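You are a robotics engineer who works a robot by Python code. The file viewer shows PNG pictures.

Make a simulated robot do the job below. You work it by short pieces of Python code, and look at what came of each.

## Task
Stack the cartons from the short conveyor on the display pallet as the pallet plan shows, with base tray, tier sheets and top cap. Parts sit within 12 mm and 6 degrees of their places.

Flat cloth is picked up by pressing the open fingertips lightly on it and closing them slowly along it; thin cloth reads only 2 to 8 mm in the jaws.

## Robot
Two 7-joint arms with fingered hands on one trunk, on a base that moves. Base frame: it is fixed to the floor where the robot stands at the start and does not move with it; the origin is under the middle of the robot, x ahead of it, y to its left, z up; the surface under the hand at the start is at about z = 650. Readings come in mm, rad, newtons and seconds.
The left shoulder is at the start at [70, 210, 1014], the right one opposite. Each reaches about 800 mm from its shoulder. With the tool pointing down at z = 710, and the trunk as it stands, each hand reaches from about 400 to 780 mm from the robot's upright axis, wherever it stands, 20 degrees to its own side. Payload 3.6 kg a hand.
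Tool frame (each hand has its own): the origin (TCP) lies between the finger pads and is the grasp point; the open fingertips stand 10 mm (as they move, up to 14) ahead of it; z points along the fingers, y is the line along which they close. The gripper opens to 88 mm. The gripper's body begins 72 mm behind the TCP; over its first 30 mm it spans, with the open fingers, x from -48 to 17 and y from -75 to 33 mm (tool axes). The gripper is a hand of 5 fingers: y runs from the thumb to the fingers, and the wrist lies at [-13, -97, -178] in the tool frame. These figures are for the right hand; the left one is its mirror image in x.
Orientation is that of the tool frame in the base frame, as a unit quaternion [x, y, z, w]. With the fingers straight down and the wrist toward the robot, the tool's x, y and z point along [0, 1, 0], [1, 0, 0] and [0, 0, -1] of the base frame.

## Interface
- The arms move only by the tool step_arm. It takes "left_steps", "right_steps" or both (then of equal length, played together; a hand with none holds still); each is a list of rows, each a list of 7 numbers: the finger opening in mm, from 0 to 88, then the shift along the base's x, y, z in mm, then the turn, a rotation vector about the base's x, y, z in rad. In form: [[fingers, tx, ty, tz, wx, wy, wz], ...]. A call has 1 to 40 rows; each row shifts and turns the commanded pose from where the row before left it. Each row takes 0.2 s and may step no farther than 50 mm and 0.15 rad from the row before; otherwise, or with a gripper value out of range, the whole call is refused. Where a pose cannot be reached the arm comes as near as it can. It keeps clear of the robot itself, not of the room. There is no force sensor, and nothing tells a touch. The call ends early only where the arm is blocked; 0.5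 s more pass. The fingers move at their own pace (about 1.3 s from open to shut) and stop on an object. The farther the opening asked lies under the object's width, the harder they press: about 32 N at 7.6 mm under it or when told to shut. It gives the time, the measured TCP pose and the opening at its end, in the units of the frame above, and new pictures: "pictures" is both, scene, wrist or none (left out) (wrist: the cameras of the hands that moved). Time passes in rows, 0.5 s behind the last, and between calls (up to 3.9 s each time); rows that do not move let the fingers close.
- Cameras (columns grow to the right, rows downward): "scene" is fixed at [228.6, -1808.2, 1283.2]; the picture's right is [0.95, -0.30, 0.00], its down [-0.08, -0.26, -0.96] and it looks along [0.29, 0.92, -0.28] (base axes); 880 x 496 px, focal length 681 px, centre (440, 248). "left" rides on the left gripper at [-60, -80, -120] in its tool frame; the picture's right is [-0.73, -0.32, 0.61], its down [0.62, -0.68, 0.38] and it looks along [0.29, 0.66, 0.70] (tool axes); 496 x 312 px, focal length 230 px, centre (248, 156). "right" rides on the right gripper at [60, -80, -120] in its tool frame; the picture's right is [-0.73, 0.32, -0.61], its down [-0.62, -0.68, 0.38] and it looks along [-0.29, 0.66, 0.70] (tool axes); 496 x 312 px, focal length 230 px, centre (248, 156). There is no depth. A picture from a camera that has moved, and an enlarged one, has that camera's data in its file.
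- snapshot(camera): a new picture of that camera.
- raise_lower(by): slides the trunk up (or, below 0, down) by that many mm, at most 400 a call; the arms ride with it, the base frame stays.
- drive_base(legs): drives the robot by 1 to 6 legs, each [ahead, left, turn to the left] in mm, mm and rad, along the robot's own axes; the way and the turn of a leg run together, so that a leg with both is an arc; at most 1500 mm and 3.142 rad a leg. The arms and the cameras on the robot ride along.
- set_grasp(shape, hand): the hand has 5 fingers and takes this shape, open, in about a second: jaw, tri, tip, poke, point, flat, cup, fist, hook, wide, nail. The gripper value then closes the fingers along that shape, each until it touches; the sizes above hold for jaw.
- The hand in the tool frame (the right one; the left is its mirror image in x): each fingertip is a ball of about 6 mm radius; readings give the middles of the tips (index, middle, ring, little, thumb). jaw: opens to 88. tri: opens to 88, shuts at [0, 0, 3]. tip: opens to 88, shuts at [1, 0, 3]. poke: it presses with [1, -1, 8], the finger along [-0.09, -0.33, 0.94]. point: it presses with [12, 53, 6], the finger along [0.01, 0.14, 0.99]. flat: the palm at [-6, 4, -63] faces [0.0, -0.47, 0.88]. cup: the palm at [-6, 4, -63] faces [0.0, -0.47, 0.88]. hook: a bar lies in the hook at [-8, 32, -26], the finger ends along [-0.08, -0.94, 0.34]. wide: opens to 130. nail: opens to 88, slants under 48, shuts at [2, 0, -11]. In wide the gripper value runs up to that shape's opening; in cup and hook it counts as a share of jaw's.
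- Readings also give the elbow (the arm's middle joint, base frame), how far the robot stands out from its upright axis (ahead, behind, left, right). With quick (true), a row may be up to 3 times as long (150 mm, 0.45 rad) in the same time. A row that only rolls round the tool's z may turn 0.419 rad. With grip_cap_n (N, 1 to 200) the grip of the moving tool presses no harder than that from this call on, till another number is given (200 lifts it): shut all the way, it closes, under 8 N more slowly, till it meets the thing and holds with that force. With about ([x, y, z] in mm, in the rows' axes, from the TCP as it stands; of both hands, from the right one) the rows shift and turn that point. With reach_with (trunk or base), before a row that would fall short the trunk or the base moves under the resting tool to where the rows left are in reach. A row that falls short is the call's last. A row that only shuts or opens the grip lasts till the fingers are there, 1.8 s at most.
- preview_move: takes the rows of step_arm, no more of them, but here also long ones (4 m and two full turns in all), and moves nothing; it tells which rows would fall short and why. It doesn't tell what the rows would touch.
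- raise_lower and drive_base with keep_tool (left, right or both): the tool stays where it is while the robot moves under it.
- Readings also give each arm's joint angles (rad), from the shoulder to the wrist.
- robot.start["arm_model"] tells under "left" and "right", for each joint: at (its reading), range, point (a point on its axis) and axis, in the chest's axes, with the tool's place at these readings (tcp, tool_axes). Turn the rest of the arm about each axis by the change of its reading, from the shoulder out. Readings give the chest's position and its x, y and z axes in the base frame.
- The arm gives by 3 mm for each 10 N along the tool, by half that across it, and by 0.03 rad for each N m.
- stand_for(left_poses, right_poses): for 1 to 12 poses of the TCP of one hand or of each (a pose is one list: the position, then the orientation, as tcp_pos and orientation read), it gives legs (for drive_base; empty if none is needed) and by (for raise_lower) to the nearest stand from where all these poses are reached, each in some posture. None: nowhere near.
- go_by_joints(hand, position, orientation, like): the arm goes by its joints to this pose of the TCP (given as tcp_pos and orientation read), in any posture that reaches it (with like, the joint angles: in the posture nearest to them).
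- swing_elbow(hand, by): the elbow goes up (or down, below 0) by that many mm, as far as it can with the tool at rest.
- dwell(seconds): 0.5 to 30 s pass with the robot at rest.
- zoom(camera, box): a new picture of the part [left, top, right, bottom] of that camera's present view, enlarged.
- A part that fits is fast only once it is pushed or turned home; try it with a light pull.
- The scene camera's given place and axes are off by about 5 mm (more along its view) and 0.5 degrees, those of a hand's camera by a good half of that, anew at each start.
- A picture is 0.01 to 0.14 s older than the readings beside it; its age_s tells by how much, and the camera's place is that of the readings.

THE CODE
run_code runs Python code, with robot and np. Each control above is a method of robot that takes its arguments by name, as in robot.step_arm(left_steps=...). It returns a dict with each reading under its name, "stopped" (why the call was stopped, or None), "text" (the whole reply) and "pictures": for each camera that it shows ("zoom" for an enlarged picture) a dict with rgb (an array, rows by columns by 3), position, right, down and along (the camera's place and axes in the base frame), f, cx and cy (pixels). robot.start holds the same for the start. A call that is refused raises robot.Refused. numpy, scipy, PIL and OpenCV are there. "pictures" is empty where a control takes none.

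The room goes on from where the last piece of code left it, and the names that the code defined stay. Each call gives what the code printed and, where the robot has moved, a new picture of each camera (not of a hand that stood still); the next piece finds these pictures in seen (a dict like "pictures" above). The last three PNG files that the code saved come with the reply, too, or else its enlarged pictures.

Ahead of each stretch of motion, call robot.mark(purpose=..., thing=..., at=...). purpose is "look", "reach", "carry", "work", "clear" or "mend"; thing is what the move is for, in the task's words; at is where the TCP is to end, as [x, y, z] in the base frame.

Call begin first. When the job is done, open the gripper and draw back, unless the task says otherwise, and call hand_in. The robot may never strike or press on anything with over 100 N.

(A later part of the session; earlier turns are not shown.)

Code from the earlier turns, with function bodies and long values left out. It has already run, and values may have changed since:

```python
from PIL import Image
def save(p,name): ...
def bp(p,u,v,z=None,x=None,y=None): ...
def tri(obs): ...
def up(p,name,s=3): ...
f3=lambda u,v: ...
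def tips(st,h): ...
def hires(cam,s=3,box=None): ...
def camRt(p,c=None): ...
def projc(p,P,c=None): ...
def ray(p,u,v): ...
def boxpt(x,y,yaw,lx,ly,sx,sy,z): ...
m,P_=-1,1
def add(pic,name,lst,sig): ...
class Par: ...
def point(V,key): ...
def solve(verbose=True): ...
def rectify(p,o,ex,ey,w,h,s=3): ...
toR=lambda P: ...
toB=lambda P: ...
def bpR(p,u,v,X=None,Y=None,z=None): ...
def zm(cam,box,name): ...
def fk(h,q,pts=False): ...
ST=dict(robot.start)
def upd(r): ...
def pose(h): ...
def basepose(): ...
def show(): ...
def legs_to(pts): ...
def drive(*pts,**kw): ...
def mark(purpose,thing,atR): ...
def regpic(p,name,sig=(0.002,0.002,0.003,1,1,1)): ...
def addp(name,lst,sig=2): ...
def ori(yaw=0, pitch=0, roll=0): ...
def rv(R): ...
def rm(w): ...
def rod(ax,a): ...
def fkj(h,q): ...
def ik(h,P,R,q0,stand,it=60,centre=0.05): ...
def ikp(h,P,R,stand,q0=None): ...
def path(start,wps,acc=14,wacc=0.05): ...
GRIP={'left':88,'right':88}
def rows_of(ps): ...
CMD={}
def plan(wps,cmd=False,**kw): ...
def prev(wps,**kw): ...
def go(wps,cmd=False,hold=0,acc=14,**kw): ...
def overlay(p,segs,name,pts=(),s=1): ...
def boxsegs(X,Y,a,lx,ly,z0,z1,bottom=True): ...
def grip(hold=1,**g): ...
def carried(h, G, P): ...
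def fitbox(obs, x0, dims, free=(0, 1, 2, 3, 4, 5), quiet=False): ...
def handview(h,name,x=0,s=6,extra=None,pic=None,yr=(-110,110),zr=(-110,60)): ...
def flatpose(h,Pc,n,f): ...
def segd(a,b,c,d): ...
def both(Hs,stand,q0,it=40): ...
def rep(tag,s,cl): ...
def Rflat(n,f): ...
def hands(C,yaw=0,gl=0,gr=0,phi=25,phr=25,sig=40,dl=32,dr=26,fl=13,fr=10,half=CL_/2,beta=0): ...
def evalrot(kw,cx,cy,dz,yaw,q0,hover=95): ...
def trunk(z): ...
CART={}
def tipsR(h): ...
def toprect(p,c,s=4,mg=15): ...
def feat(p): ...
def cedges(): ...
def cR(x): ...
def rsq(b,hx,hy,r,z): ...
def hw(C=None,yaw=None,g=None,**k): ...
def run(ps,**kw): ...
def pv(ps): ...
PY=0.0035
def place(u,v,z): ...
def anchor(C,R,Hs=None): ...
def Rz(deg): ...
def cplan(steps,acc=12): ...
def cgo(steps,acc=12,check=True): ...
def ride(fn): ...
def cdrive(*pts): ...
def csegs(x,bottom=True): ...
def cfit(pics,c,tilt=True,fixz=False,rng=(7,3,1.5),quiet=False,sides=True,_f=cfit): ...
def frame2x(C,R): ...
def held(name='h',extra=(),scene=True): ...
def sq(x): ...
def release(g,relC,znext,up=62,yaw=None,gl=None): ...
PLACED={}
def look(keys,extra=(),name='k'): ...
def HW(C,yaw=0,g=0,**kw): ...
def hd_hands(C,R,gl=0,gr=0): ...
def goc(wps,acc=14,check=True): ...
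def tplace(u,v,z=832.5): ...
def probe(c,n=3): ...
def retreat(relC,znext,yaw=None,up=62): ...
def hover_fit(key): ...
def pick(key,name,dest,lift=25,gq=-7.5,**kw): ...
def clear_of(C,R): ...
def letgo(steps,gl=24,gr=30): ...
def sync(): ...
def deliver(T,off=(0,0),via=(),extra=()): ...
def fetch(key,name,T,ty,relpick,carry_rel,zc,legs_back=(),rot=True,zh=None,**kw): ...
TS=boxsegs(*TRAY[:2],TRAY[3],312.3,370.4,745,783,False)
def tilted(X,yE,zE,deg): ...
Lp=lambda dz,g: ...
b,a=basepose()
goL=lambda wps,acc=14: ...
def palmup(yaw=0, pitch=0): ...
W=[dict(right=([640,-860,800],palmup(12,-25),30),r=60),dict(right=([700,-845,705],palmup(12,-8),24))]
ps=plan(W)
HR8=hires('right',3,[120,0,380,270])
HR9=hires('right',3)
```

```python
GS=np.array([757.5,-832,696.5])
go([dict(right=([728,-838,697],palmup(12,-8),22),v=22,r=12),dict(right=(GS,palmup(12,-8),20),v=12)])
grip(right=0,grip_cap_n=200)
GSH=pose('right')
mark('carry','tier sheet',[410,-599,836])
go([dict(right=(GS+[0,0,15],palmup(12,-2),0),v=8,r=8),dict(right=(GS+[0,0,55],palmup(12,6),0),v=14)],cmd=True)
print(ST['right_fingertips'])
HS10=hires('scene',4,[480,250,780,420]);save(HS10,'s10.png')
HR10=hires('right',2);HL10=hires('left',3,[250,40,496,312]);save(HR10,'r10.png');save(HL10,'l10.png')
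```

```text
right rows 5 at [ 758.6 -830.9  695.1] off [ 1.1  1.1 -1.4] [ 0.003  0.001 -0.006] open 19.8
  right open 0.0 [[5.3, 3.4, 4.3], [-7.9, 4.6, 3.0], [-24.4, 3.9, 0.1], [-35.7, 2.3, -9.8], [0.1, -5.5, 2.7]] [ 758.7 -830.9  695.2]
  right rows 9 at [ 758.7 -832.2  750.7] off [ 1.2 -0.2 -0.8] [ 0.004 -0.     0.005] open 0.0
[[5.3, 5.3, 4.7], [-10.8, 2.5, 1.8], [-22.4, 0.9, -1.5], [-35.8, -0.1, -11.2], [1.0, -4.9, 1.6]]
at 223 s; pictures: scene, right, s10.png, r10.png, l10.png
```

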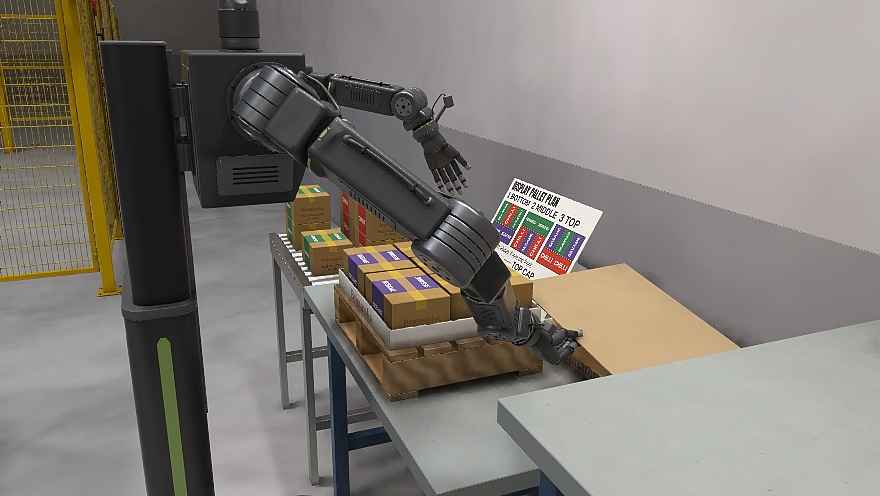

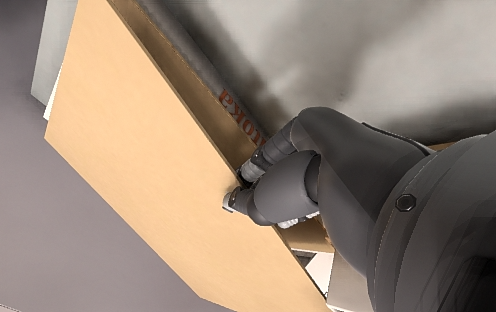

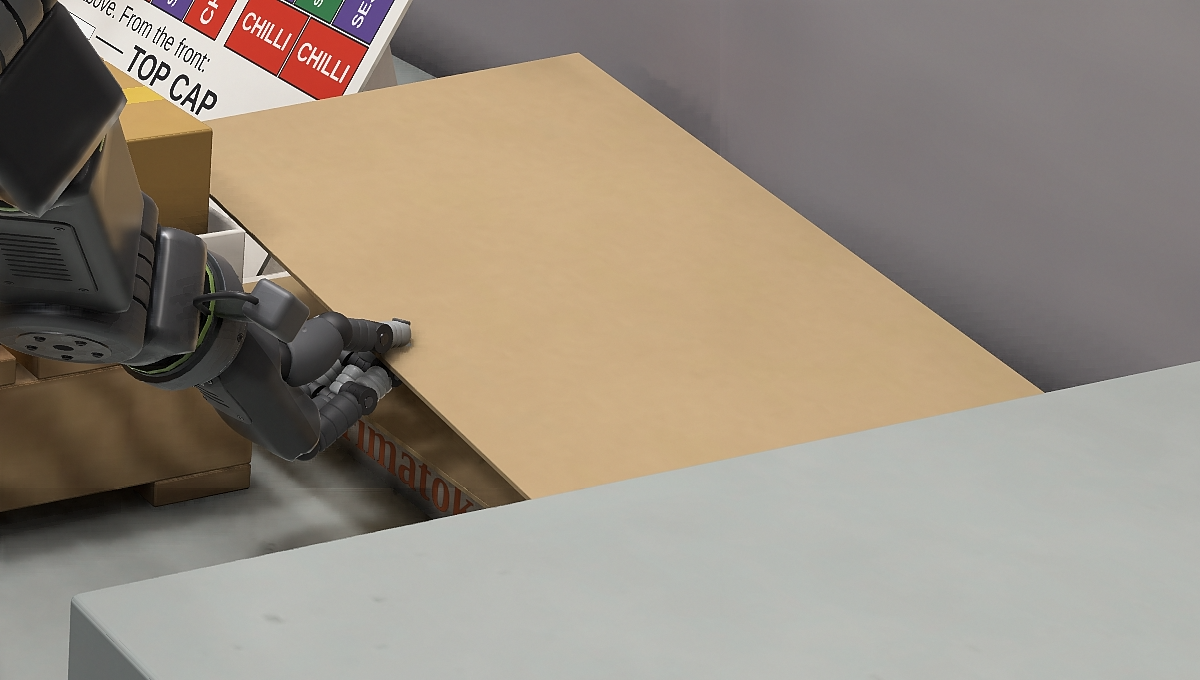

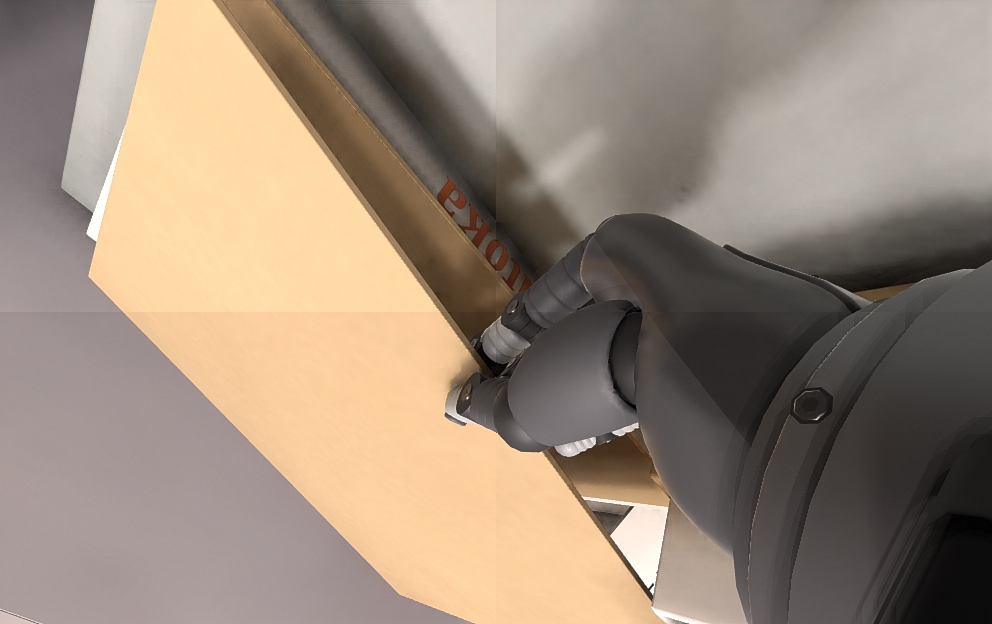

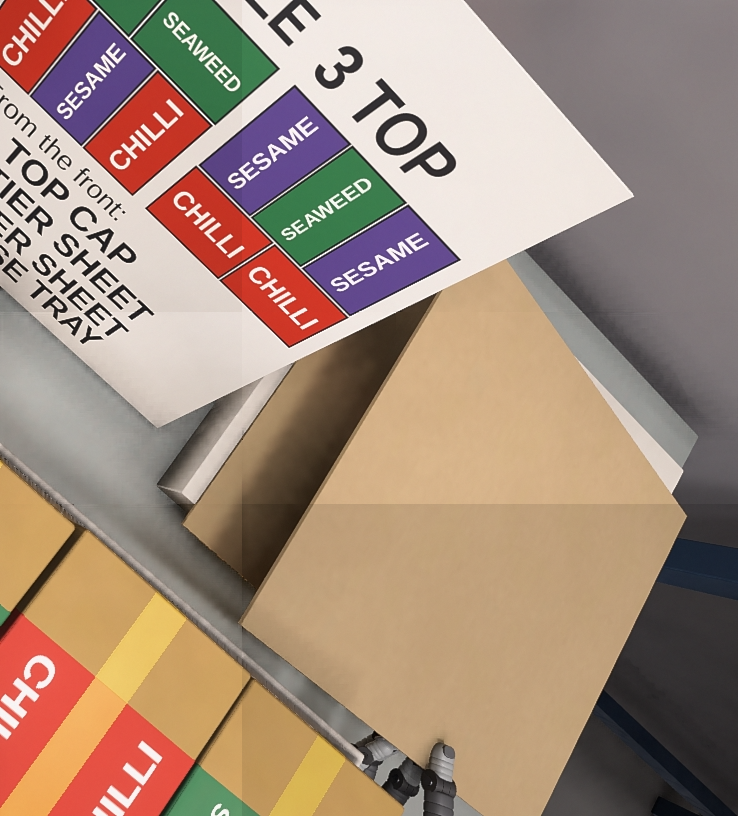

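```python
SD=(289,348,3)
xs=fitbox([(HS10,1,1,1,579,53),(HR10,1,m,1,89,276),(HR10,1,1,1,398,593),(HL10,1,m,1,687,516),(HL10,m,1,1,243,626)],[888,-801,755,0,0,0],SD)
print(np.degrees(xs[3:]))
p,R=pose('right');print('tcp in sheet frame',(p-xs[:3])@cR(xs))
```

```text
fit [ 890.525 -795.082  758.408    0.057    0.196   -0.003] res mm [ 0.4  0.4 -3.4  1.6  0.1  0.3 -3.  -0.7 -0.   0.1]
[ 3.293 11.235 -0.16 ]
tcp in sheet frame [-133.763  -30.27     0.043]
at 223 s; pictures: none, as the robot has not moved
```

```python
def sheet_anchor(xs):
    global SREL
    p,R=pose('right');Rs=cR(xs);SREL=(Rs.T@(p-xs[:3]),Rs.T@R)
def sheet_tcp(C,yaw=0.2,pitch=0,g=0):
    Rs=rm([0,-np.radians(pitch),0])@Rz(yaw);return (np.array(C,float)+Rs@SREL[0],Rs@SREL[1],g)
sheet_anchor(xs)
mark('carry','tier sheet',sheet_tcp([538,-568,833.5])[0])
W=[dict(right=sheet_tcp([893,-801,870]),v=28,r=35),dict(right=sheet_tcp([760,-790,905]),v=35)]
assert pv(plan(W));go(W)
b,a=basepose()
cdrive((b[0]+538-760,b[1]-568+790,0))
def sheetsegs(x): return [(x[:3]+cR(x)@a,x[:3]+cR(x)@b) for a,b in boxsegs(0,0,0,*SD[:2],0,3,False)]
p,R=pose('right');Rs=R@SREL[1].T;xs=frame2x(p-Rs@SREL[0],Rs);print(xs)
HS11=hires('scene',4,[300,170,560,340]);HR11=hires('right',2);HL11=hires('left',2)
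overlay(HS11,sheetsegs(xs),'s11.png');overlay(HR11,sheetsegs(xs),'r11.png');overlay(HL11,sheetsegs(xs),'l11.png')
```

```text
right rows 11 at [ 627.6 -820.6  904.4] off [ 1.3  0.1 -0.6] [-0.001  0.    -0.005] open 0.0
  base [ -70.2 -414.4] 0.0 None took 2.2 s
[ 541.839 -569.91   904.019   -0.003   -0.001    0.003]
at 228 s; pictures: scene, right, left, s11.png, r11.png, l11.png
```

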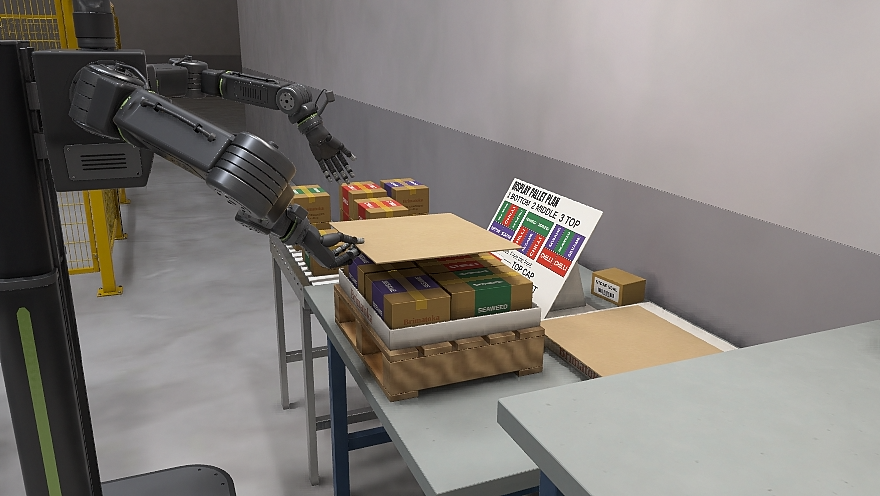

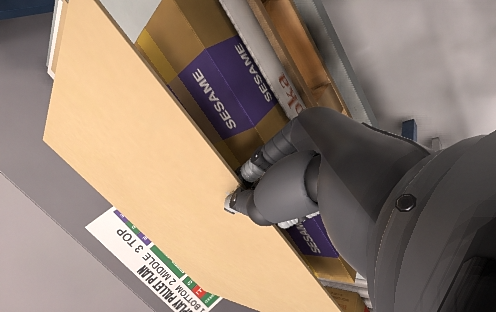

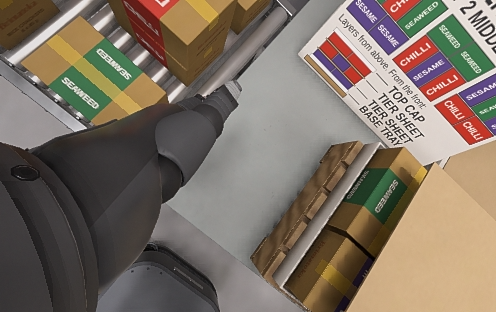

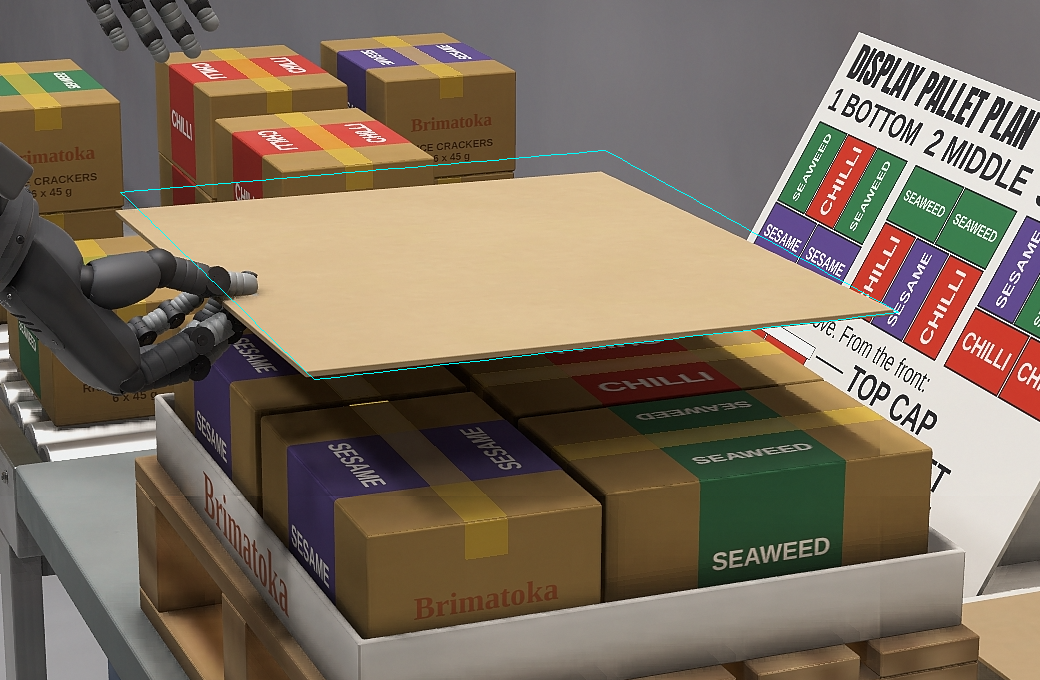

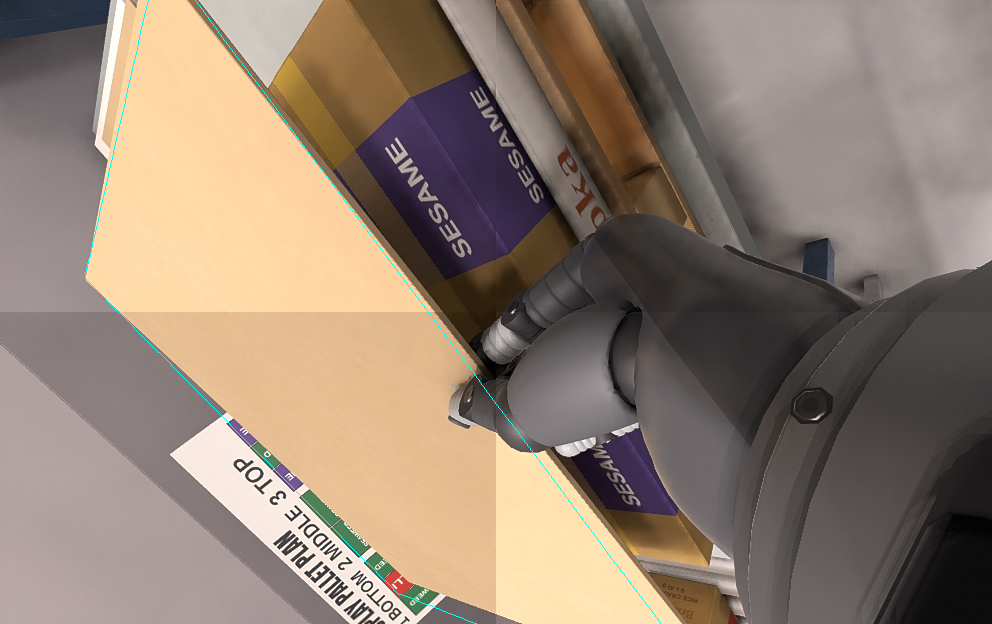

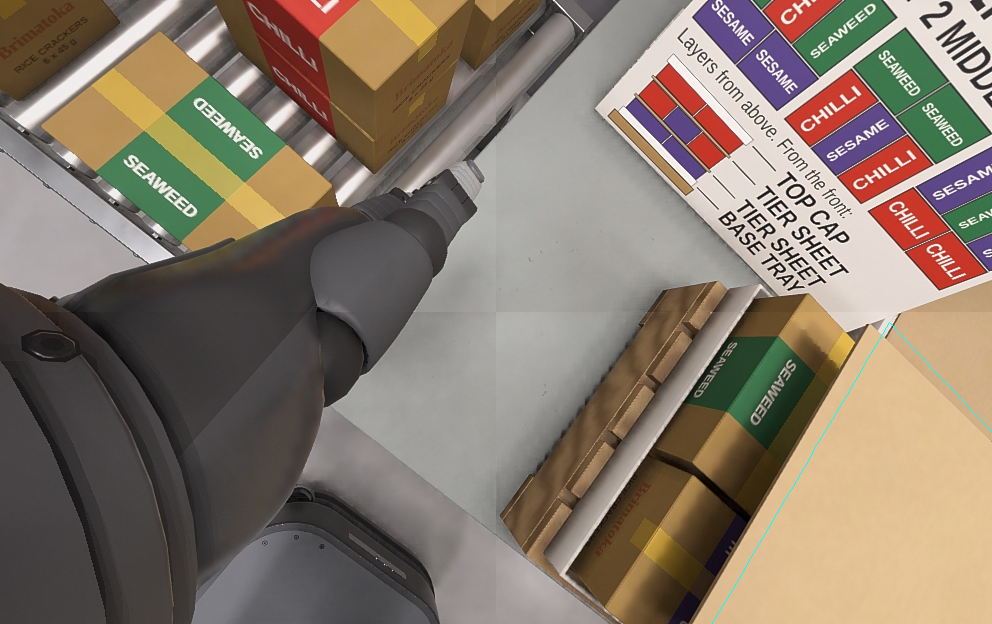

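```python
xs=fitbox([(HS11,m,1,1,116,211),(HS11,1,1,1,600,171),(HS11,1,m,1,895,310),(HS11,m,m,1,311,374),(HR11,1,m,1,85,277),(HR11,1,1,1,394,571),(HL11,1,1,1,871,323)],xs,SD)
print(np.degrees(xs[3:]));sheet_anchor(xs);print(SREL[0])
ZS=833.8
tg=sheet_tcp([538,-567.9,ZS+0.5]);print(tg[0],'tips X',(tg[0]+np.array(ST['right_fingertips'])@tg[1].T).round(1))
mark('carry','tier sheet',tg[0])
go([dict(right=sheet_tcp([537,-567.9,ZS+20]),v=22,r=10),dict(right=tg,v=8)])
mark('clear','tier sheet',tg[0]+[-25,0,0])
grip(right=22)
HS12=hires('scene',4,[300,200,560,340]);HR12=hires('right',2);HL12=hires('left',2)
xs=np.array([538,-567.9,ZS,0.003,0,0])
overlay(HS12,sheetsegs(xs),'s11.png');overlay(HR12,sheetsegs(xs),'r11.png');overlay(HL12,sheetsegs(xs),'l11.png')
```

```text
fit [ 541.221 -571.15   898.948   -0.014   -0.039    0.013] res mm [ 4.5 -0.1  5.8  1.6  1.2  2.2 -1.  -0.  -2.6 -2.1 10.9  6.6  1.5  2. ]
[-0.78  -2.236  0.738]
[-132.87   -30.66     2.712]
[ 405.238 -599.024  837.012] tips X [[ 410.7 -604.2  833.7]
 [ 405.9 -588.   832.5]
 [ 401.4 -576.2  832.3]
 [ 388.1 -566.2  830.9]
 [ 406.1 -597.7  842.8]]
  right rows 6 at [ 403.9 -596.9  836.2] off [-1.3  2.2 -0.8] [-0.001 -0.005 -0.   ] open 0.0
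  right open 22.5 [[4.5, 17.2, 2.7], [-9.7, 17.2, 2.8], [-23.5, 17.1, -0.3], [-36.2, 18.2, -10.6], [-0.4, -18.5, 2.0]] [ 403.6 -597.   835.9]
at 231 s; pictures: scene, right, s11.png, r11.png, l11.png
```

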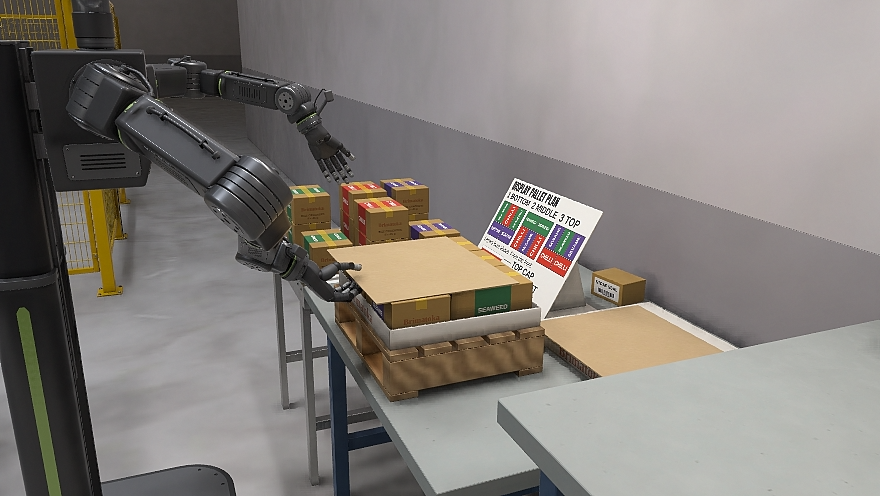

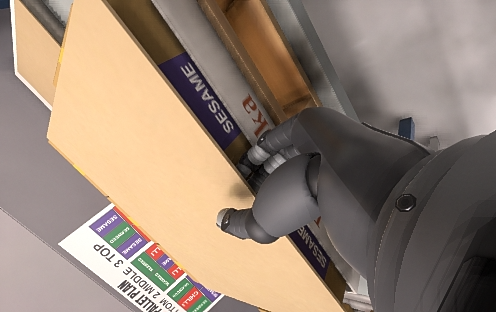

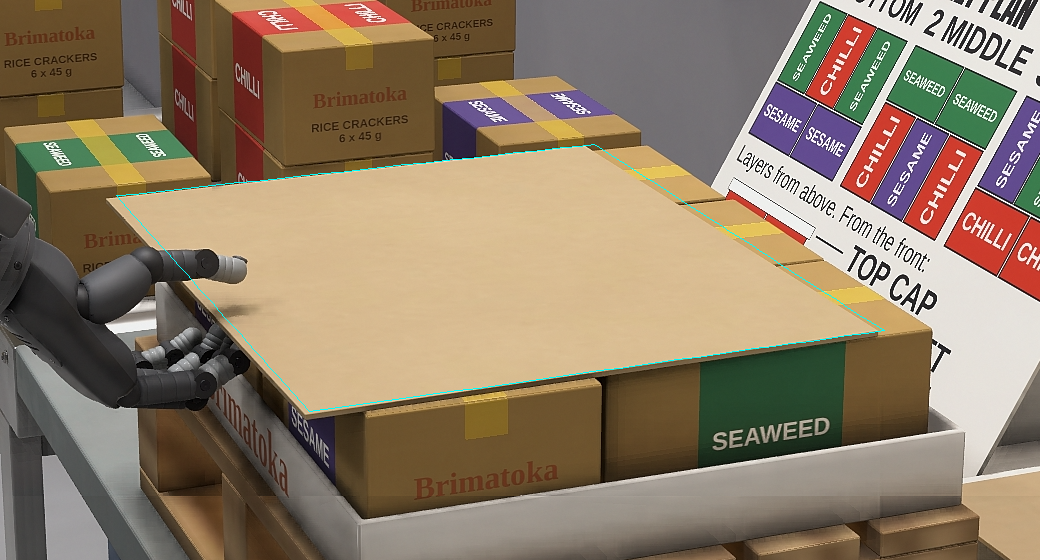

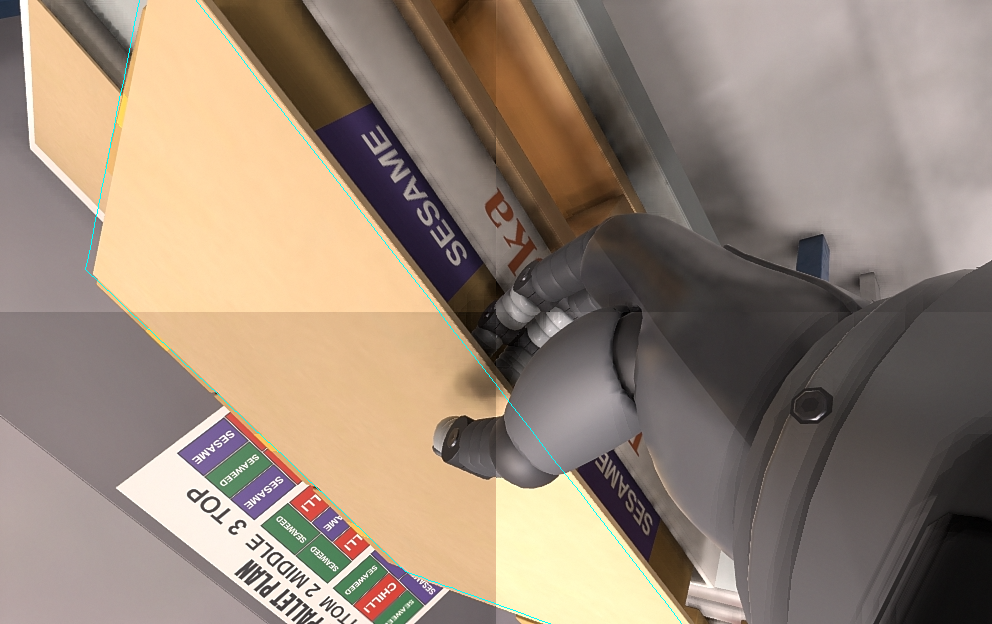

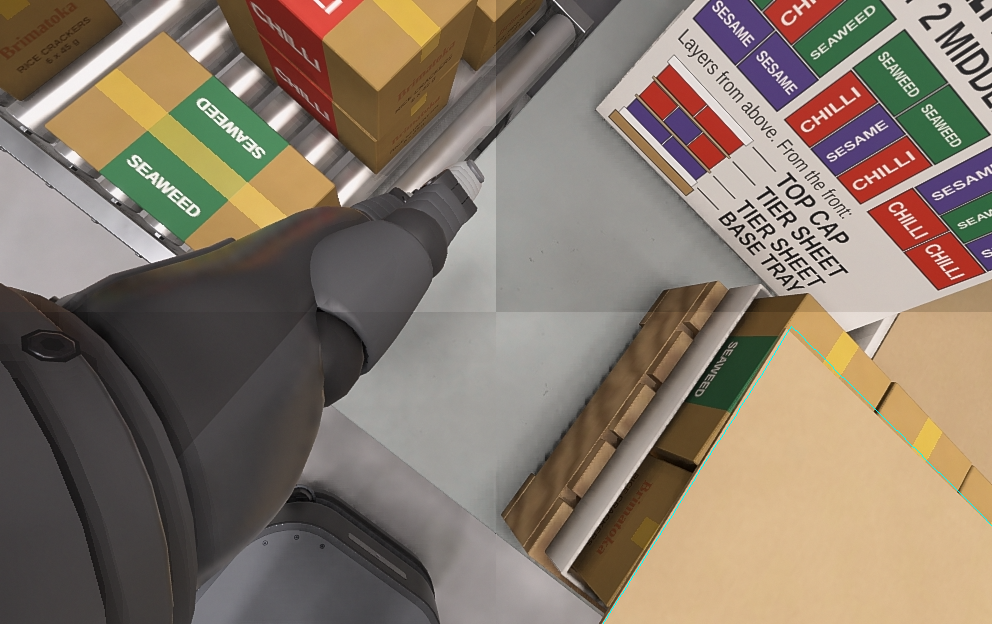

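```python
xs=fitbox([(HS12,m,1,1,107,198),(HS12,1,1,1,588,145),(HS12,1,m,1,877,331),(HS12,m,m,1,303,413),(HR12,1,m,1,93,276),(HL12,1,1,1,790,329)],xs,SD,free=(0,1,2,3))
print(np.degrees(xs[3]))
def thumb_at(P,R): return (np.array(P,float)-R@np.array([0,-17.5,2.6]),R,22)
def push_sheet(xs,zs,xend):
    Rp=palmup(0,-20);xe=xs[0]-SD[0]/2;yp=xs[1]+np.degrees(xs[3]-PY)*6;zp=zs+2.5
    p,R=pose('right')
    mark('work','tier sheet',thumb_at([xend-6,yp,zp],Rp)[0])
    go([dict(right=(p+[-26,4,0],R,22),v=18,r=8),dict(right=thumb_at([xe-16,yp,zp],Rp),v=30,r=5),dict(right=thumb_at([xend-6,yp,zp],Rp),v=8)])
    print('thumb',tipsR('right')[4].round(1))
push_sheet(xs,ZS,420.5)
HS12=hires('scene',4,[300,200,560,340]);HR12=hires('right',2);HL12=hires('left',2)
xs=np.array([565,-567.9,ZS,0.003,0,0])
overlay(HS12,sheetsegs(xs),'s11.png');overlay(HR12,sheetsegs(xs),'r11.png');overlay(HL12,sheetsegs(xs),'l11.png')
```

```text
fit [ 535.015 -564.852  833.666    0.008    0.       0.   ] res mm [ 1.1 -0.9 -0.8 -0.4 -0.1 -0.8  0.6 -0.7 -1.5 -2.3 -3.1 -1.3]
0.47632954430776553
  right rows 14 at [ 404.6 -563.7  822.9] off [-1.5 -0.5  2.2] [0.005 0.002 0.001] open 23.4
thumb [ 412.8 -563.4  839.6]
at 235 s; pictures: scene, right, s11.png, r11.png, l11.png
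```

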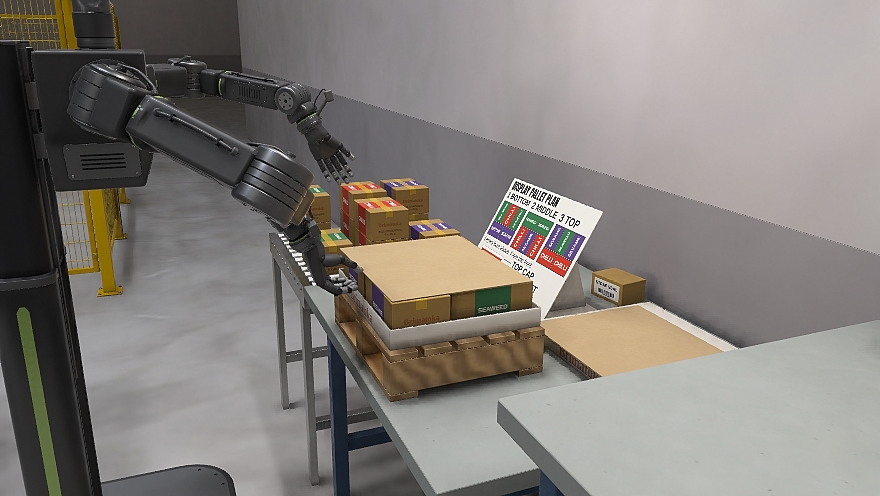

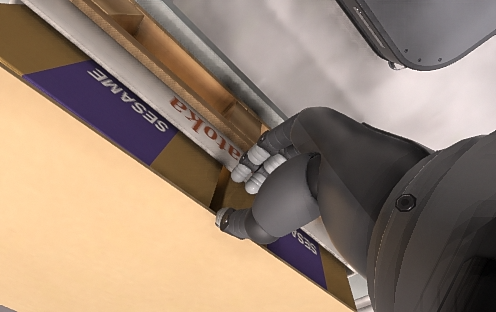

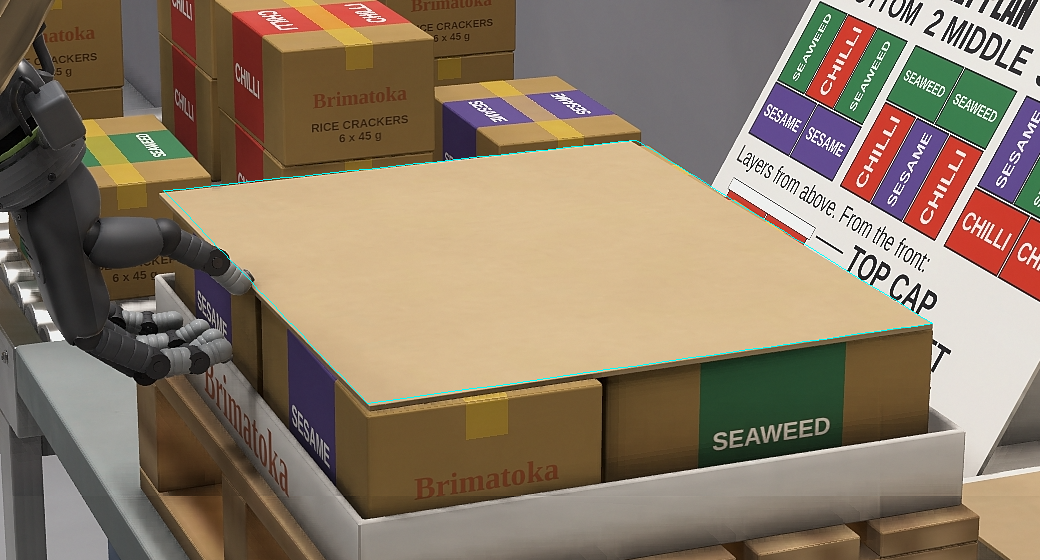

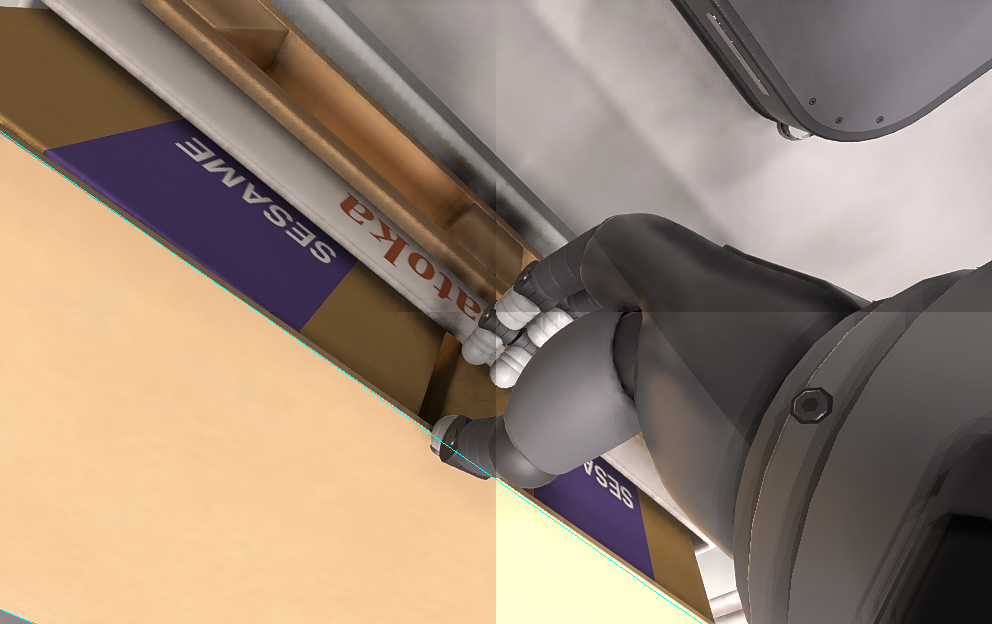

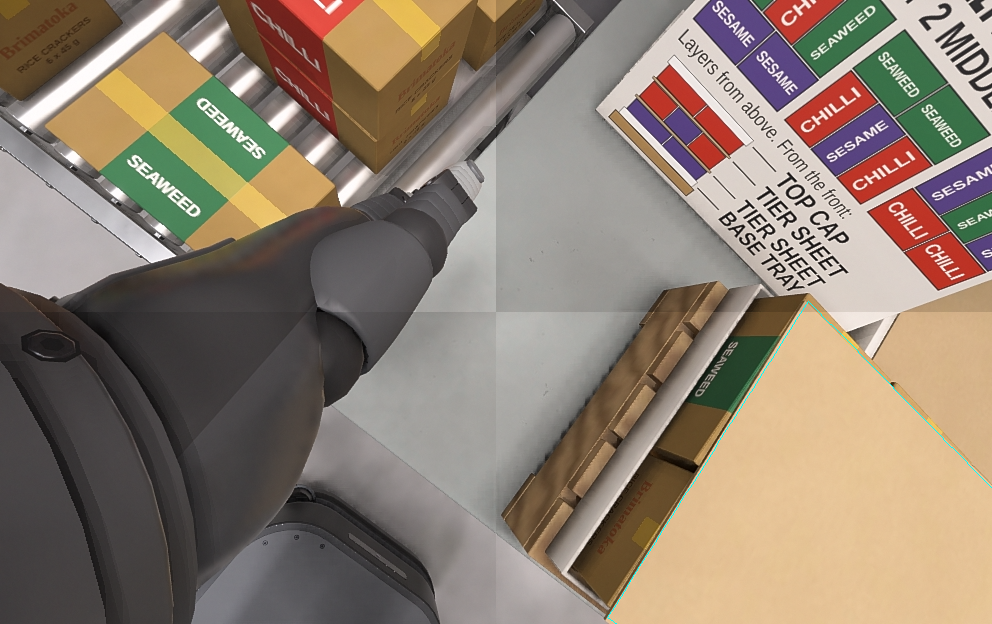

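```python
import inspect
names=[k for k,v in globals().items() if inspect.isfunction(v) and not k.startswith('_')]
print(names)
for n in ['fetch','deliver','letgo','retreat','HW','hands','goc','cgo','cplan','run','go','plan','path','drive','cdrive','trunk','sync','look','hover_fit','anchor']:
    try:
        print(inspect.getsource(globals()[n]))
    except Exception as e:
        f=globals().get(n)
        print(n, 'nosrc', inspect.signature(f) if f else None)
show()
```

```text
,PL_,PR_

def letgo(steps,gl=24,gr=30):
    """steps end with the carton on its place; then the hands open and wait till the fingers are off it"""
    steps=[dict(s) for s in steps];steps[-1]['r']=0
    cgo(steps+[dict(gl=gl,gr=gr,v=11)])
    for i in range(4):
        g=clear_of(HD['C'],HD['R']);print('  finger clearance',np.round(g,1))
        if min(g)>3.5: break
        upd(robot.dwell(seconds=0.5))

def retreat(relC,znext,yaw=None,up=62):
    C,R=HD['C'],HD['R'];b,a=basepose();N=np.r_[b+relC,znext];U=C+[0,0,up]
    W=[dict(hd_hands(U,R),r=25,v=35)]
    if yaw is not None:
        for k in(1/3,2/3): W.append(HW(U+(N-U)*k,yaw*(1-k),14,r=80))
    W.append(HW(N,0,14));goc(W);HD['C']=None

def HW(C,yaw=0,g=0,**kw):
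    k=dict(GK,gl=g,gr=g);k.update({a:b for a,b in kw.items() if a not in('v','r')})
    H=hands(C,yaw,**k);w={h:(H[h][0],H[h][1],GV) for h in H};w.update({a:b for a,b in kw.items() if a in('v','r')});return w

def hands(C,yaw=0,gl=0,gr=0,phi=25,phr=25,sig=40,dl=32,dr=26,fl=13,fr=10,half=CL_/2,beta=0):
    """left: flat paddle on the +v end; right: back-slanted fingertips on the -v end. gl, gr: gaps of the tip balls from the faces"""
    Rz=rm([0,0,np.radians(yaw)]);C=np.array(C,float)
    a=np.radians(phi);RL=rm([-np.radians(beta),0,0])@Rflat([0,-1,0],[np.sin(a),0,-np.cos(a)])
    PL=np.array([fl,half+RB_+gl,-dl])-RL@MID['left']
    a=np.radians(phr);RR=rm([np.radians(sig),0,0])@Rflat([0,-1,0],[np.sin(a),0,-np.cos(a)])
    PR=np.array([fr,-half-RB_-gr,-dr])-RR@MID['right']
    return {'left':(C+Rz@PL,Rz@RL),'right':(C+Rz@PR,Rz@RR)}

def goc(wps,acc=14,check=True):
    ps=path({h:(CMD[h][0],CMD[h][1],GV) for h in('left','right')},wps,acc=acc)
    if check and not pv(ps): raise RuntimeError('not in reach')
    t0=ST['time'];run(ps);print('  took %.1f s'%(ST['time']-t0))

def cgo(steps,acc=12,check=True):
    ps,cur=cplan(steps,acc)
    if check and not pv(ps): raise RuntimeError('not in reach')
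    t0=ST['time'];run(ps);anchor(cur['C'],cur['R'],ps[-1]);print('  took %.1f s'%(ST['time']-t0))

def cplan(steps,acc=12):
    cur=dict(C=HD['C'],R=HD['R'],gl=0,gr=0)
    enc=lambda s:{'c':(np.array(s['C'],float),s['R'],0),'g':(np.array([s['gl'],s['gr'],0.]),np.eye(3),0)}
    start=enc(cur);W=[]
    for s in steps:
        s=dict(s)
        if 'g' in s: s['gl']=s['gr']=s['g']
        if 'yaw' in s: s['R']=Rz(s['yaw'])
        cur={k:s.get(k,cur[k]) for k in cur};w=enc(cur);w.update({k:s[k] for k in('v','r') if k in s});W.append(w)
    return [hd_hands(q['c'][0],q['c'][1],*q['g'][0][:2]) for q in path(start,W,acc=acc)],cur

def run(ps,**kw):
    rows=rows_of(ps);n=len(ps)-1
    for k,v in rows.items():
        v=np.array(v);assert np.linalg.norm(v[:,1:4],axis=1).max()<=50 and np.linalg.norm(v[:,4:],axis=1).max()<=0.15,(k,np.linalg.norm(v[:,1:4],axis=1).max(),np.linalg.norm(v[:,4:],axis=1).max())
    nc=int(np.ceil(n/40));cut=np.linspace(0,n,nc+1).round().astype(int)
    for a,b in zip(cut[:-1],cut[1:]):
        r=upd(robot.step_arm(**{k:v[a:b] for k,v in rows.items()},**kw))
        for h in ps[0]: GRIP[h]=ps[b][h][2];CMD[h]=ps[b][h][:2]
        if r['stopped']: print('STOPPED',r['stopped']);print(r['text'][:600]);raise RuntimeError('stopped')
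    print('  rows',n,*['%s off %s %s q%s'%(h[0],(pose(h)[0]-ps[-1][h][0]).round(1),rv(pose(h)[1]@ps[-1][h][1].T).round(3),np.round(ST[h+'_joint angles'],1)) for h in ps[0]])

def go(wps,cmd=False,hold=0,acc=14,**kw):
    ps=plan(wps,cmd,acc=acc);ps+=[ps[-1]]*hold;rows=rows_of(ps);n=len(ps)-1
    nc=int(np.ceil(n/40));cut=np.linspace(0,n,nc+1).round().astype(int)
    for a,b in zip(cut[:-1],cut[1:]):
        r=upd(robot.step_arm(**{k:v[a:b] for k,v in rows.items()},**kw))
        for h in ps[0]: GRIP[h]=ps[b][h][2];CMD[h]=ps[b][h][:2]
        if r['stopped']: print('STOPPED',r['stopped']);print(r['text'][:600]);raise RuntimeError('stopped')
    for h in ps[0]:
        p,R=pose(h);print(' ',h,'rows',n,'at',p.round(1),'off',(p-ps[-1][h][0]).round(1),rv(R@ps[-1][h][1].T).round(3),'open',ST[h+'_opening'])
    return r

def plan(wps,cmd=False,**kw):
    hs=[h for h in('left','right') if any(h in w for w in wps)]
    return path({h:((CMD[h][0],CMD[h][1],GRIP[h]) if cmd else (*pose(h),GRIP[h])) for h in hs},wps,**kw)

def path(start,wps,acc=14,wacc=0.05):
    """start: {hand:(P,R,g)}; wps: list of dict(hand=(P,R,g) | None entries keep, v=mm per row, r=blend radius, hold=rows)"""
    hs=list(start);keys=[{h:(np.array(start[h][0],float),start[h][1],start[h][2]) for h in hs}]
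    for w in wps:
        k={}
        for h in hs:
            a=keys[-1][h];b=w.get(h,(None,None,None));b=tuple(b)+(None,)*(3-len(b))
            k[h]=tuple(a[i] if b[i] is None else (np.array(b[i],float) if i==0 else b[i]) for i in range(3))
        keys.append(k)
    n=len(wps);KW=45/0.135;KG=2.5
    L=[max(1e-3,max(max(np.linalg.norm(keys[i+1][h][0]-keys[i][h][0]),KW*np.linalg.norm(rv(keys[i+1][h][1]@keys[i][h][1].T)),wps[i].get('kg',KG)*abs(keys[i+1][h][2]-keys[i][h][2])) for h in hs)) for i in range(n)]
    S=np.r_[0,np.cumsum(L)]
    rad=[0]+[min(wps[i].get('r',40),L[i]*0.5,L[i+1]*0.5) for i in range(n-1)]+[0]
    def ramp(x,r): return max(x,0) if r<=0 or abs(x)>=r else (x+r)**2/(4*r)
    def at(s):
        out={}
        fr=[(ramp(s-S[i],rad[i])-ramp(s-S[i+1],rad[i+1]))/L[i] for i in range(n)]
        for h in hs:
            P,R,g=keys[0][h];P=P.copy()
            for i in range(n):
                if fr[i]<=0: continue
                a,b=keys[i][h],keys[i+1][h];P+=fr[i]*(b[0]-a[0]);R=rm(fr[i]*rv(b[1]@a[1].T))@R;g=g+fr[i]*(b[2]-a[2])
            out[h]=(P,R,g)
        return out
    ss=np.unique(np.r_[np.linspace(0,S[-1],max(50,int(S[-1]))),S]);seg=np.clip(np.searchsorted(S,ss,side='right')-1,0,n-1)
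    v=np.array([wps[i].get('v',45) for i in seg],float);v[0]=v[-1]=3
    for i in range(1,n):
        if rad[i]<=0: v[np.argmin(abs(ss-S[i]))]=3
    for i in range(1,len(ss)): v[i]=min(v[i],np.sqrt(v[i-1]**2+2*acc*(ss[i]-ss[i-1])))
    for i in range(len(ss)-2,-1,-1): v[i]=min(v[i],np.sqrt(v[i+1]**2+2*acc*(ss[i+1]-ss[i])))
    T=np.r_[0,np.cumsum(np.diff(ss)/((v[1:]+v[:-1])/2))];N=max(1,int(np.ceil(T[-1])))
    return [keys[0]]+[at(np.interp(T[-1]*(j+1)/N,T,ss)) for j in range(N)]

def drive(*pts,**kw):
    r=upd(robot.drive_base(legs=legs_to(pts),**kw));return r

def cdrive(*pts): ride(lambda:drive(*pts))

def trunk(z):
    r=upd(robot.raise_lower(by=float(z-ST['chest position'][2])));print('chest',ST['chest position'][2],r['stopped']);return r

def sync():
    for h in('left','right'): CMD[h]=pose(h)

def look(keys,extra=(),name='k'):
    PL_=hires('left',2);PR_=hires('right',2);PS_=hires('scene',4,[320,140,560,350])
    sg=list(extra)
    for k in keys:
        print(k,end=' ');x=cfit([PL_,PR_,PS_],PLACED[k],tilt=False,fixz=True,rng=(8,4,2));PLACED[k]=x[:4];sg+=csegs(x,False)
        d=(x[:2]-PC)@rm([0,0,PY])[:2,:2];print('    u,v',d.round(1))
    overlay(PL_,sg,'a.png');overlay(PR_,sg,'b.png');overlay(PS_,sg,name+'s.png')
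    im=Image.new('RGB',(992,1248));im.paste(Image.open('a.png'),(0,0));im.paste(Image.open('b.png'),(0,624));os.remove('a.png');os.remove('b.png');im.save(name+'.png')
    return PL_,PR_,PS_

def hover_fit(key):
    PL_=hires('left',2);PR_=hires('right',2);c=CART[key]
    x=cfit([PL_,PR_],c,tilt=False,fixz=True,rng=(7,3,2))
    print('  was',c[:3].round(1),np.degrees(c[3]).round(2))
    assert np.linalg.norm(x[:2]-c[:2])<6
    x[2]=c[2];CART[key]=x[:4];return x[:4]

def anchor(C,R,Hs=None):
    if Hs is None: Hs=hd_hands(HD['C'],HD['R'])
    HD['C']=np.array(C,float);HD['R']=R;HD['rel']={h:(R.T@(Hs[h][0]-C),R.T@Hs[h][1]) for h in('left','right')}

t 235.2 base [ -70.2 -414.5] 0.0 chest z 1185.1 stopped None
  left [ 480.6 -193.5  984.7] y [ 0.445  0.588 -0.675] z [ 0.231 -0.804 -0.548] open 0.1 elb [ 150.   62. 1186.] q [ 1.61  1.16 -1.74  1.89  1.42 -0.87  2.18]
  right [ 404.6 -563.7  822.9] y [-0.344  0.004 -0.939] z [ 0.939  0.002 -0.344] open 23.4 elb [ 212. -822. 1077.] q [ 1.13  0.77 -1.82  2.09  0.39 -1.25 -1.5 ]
at 235 s; pictures: none, as the robot has not moved
```

```python
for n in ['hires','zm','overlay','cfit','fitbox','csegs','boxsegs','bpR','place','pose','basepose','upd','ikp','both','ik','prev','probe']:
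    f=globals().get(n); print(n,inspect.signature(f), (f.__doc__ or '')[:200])
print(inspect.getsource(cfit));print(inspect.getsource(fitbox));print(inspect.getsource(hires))
P=hires('scene',2);Image.fromarray(P['rgb']).save('s.png')
print({k:np.round(v,2) for k,v in CART.items()});print(PLACED)
```

```text
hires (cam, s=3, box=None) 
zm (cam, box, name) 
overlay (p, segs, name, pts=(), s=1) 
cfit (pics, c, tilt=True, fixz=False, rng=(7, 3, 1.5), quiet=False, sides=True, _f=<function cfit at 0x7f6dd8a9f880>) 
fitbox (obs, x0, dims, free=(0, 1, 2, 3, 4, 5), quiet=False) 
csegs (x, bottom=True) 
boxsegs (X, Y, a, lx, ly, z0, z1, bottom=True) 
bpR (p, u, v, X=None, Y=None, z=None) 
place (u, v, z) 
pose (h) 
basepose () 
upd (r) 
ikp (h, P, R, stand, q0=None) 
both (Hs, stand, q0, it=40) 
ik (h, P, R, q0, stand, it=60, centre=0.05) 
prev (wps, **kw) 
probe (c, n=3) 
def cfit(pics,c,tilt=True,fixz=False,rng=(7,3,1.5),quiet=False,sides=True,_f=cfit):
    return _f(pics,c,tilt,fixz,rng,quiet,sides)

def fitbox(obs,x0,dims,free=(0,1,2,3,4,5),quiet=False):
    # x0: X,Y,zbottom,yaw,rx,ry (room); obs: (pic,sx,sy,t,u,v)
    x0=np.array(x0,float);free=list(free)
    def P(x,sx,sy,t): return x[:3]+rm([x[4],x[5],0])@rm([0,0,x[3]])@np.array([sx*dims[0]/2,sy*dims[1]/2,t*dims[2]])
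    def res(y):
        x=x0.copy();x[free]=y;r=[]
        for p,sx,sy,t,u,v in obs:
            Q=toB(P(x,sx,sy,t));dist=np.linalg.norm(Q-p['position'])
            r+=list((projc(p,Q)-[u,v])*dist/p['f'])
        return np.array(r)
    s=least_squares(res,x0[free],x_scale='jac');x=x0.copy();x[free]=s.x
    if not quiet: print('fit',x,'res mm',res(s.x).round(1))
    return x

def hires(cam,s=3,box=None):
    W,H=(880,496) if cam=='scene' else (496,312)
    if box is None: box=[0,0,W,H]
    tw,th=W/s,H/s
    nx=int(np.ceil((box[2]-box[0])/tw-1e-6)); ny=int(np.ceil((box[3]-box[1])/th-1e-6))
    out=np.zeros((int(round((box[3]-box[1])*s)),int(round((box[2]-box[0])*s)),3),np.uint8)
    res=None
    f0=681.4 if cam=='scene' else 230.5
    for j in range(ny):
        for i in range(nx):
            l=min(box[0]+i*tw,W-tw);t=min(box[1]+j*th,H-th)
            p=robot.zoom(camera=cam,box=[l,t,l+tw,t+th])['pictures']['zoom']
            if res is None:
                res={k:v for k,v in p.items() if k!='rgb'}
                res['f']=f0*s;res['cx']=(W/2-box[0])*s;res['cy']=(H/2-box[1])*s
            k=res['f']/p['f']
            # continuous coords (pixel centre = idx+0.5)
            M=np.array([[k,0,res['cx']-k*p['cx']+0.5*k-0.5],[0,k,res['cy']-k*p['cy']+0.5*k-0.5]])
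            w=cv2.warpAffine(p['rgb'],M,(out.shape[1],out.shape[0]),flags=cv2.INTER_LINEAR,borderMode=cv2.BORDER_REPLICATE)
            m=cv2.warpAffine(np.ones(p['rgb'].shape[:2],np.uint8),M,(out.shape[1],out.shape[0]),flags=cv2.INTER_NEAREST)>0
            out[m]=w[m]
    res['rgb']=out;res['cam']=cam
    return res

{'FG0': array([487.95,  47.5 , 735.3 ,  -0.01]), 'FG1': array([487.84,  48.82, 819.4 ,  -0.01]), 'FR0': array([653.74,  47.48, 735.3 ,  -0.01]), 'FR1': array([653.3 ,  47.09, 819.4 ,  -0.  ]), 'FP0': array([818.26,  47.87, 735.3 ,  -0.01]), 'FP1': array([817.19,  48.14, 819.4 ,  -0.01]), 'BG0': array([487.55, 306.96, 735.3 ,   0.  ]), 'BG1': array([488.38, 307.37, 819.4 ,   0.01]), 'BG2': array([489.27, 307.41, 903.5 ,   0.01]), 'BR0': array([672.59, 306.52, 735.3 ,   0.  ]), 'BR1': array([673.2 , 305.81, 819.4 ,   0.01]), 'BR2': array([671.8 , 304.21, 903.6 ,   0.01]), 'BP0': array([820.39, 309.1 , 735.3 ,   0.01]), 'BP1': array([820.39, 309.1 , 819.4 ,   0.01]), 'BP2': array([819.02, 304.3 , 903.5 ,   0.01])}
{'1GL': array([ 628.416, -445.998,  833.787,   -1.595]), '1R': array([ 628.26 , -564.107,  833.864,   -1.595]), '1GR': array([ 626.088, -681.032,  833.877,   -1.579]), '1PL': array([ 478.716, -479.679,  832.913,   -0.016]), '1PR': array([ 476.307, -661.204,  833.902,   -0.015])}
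at 235 s; pictures: s.png
```

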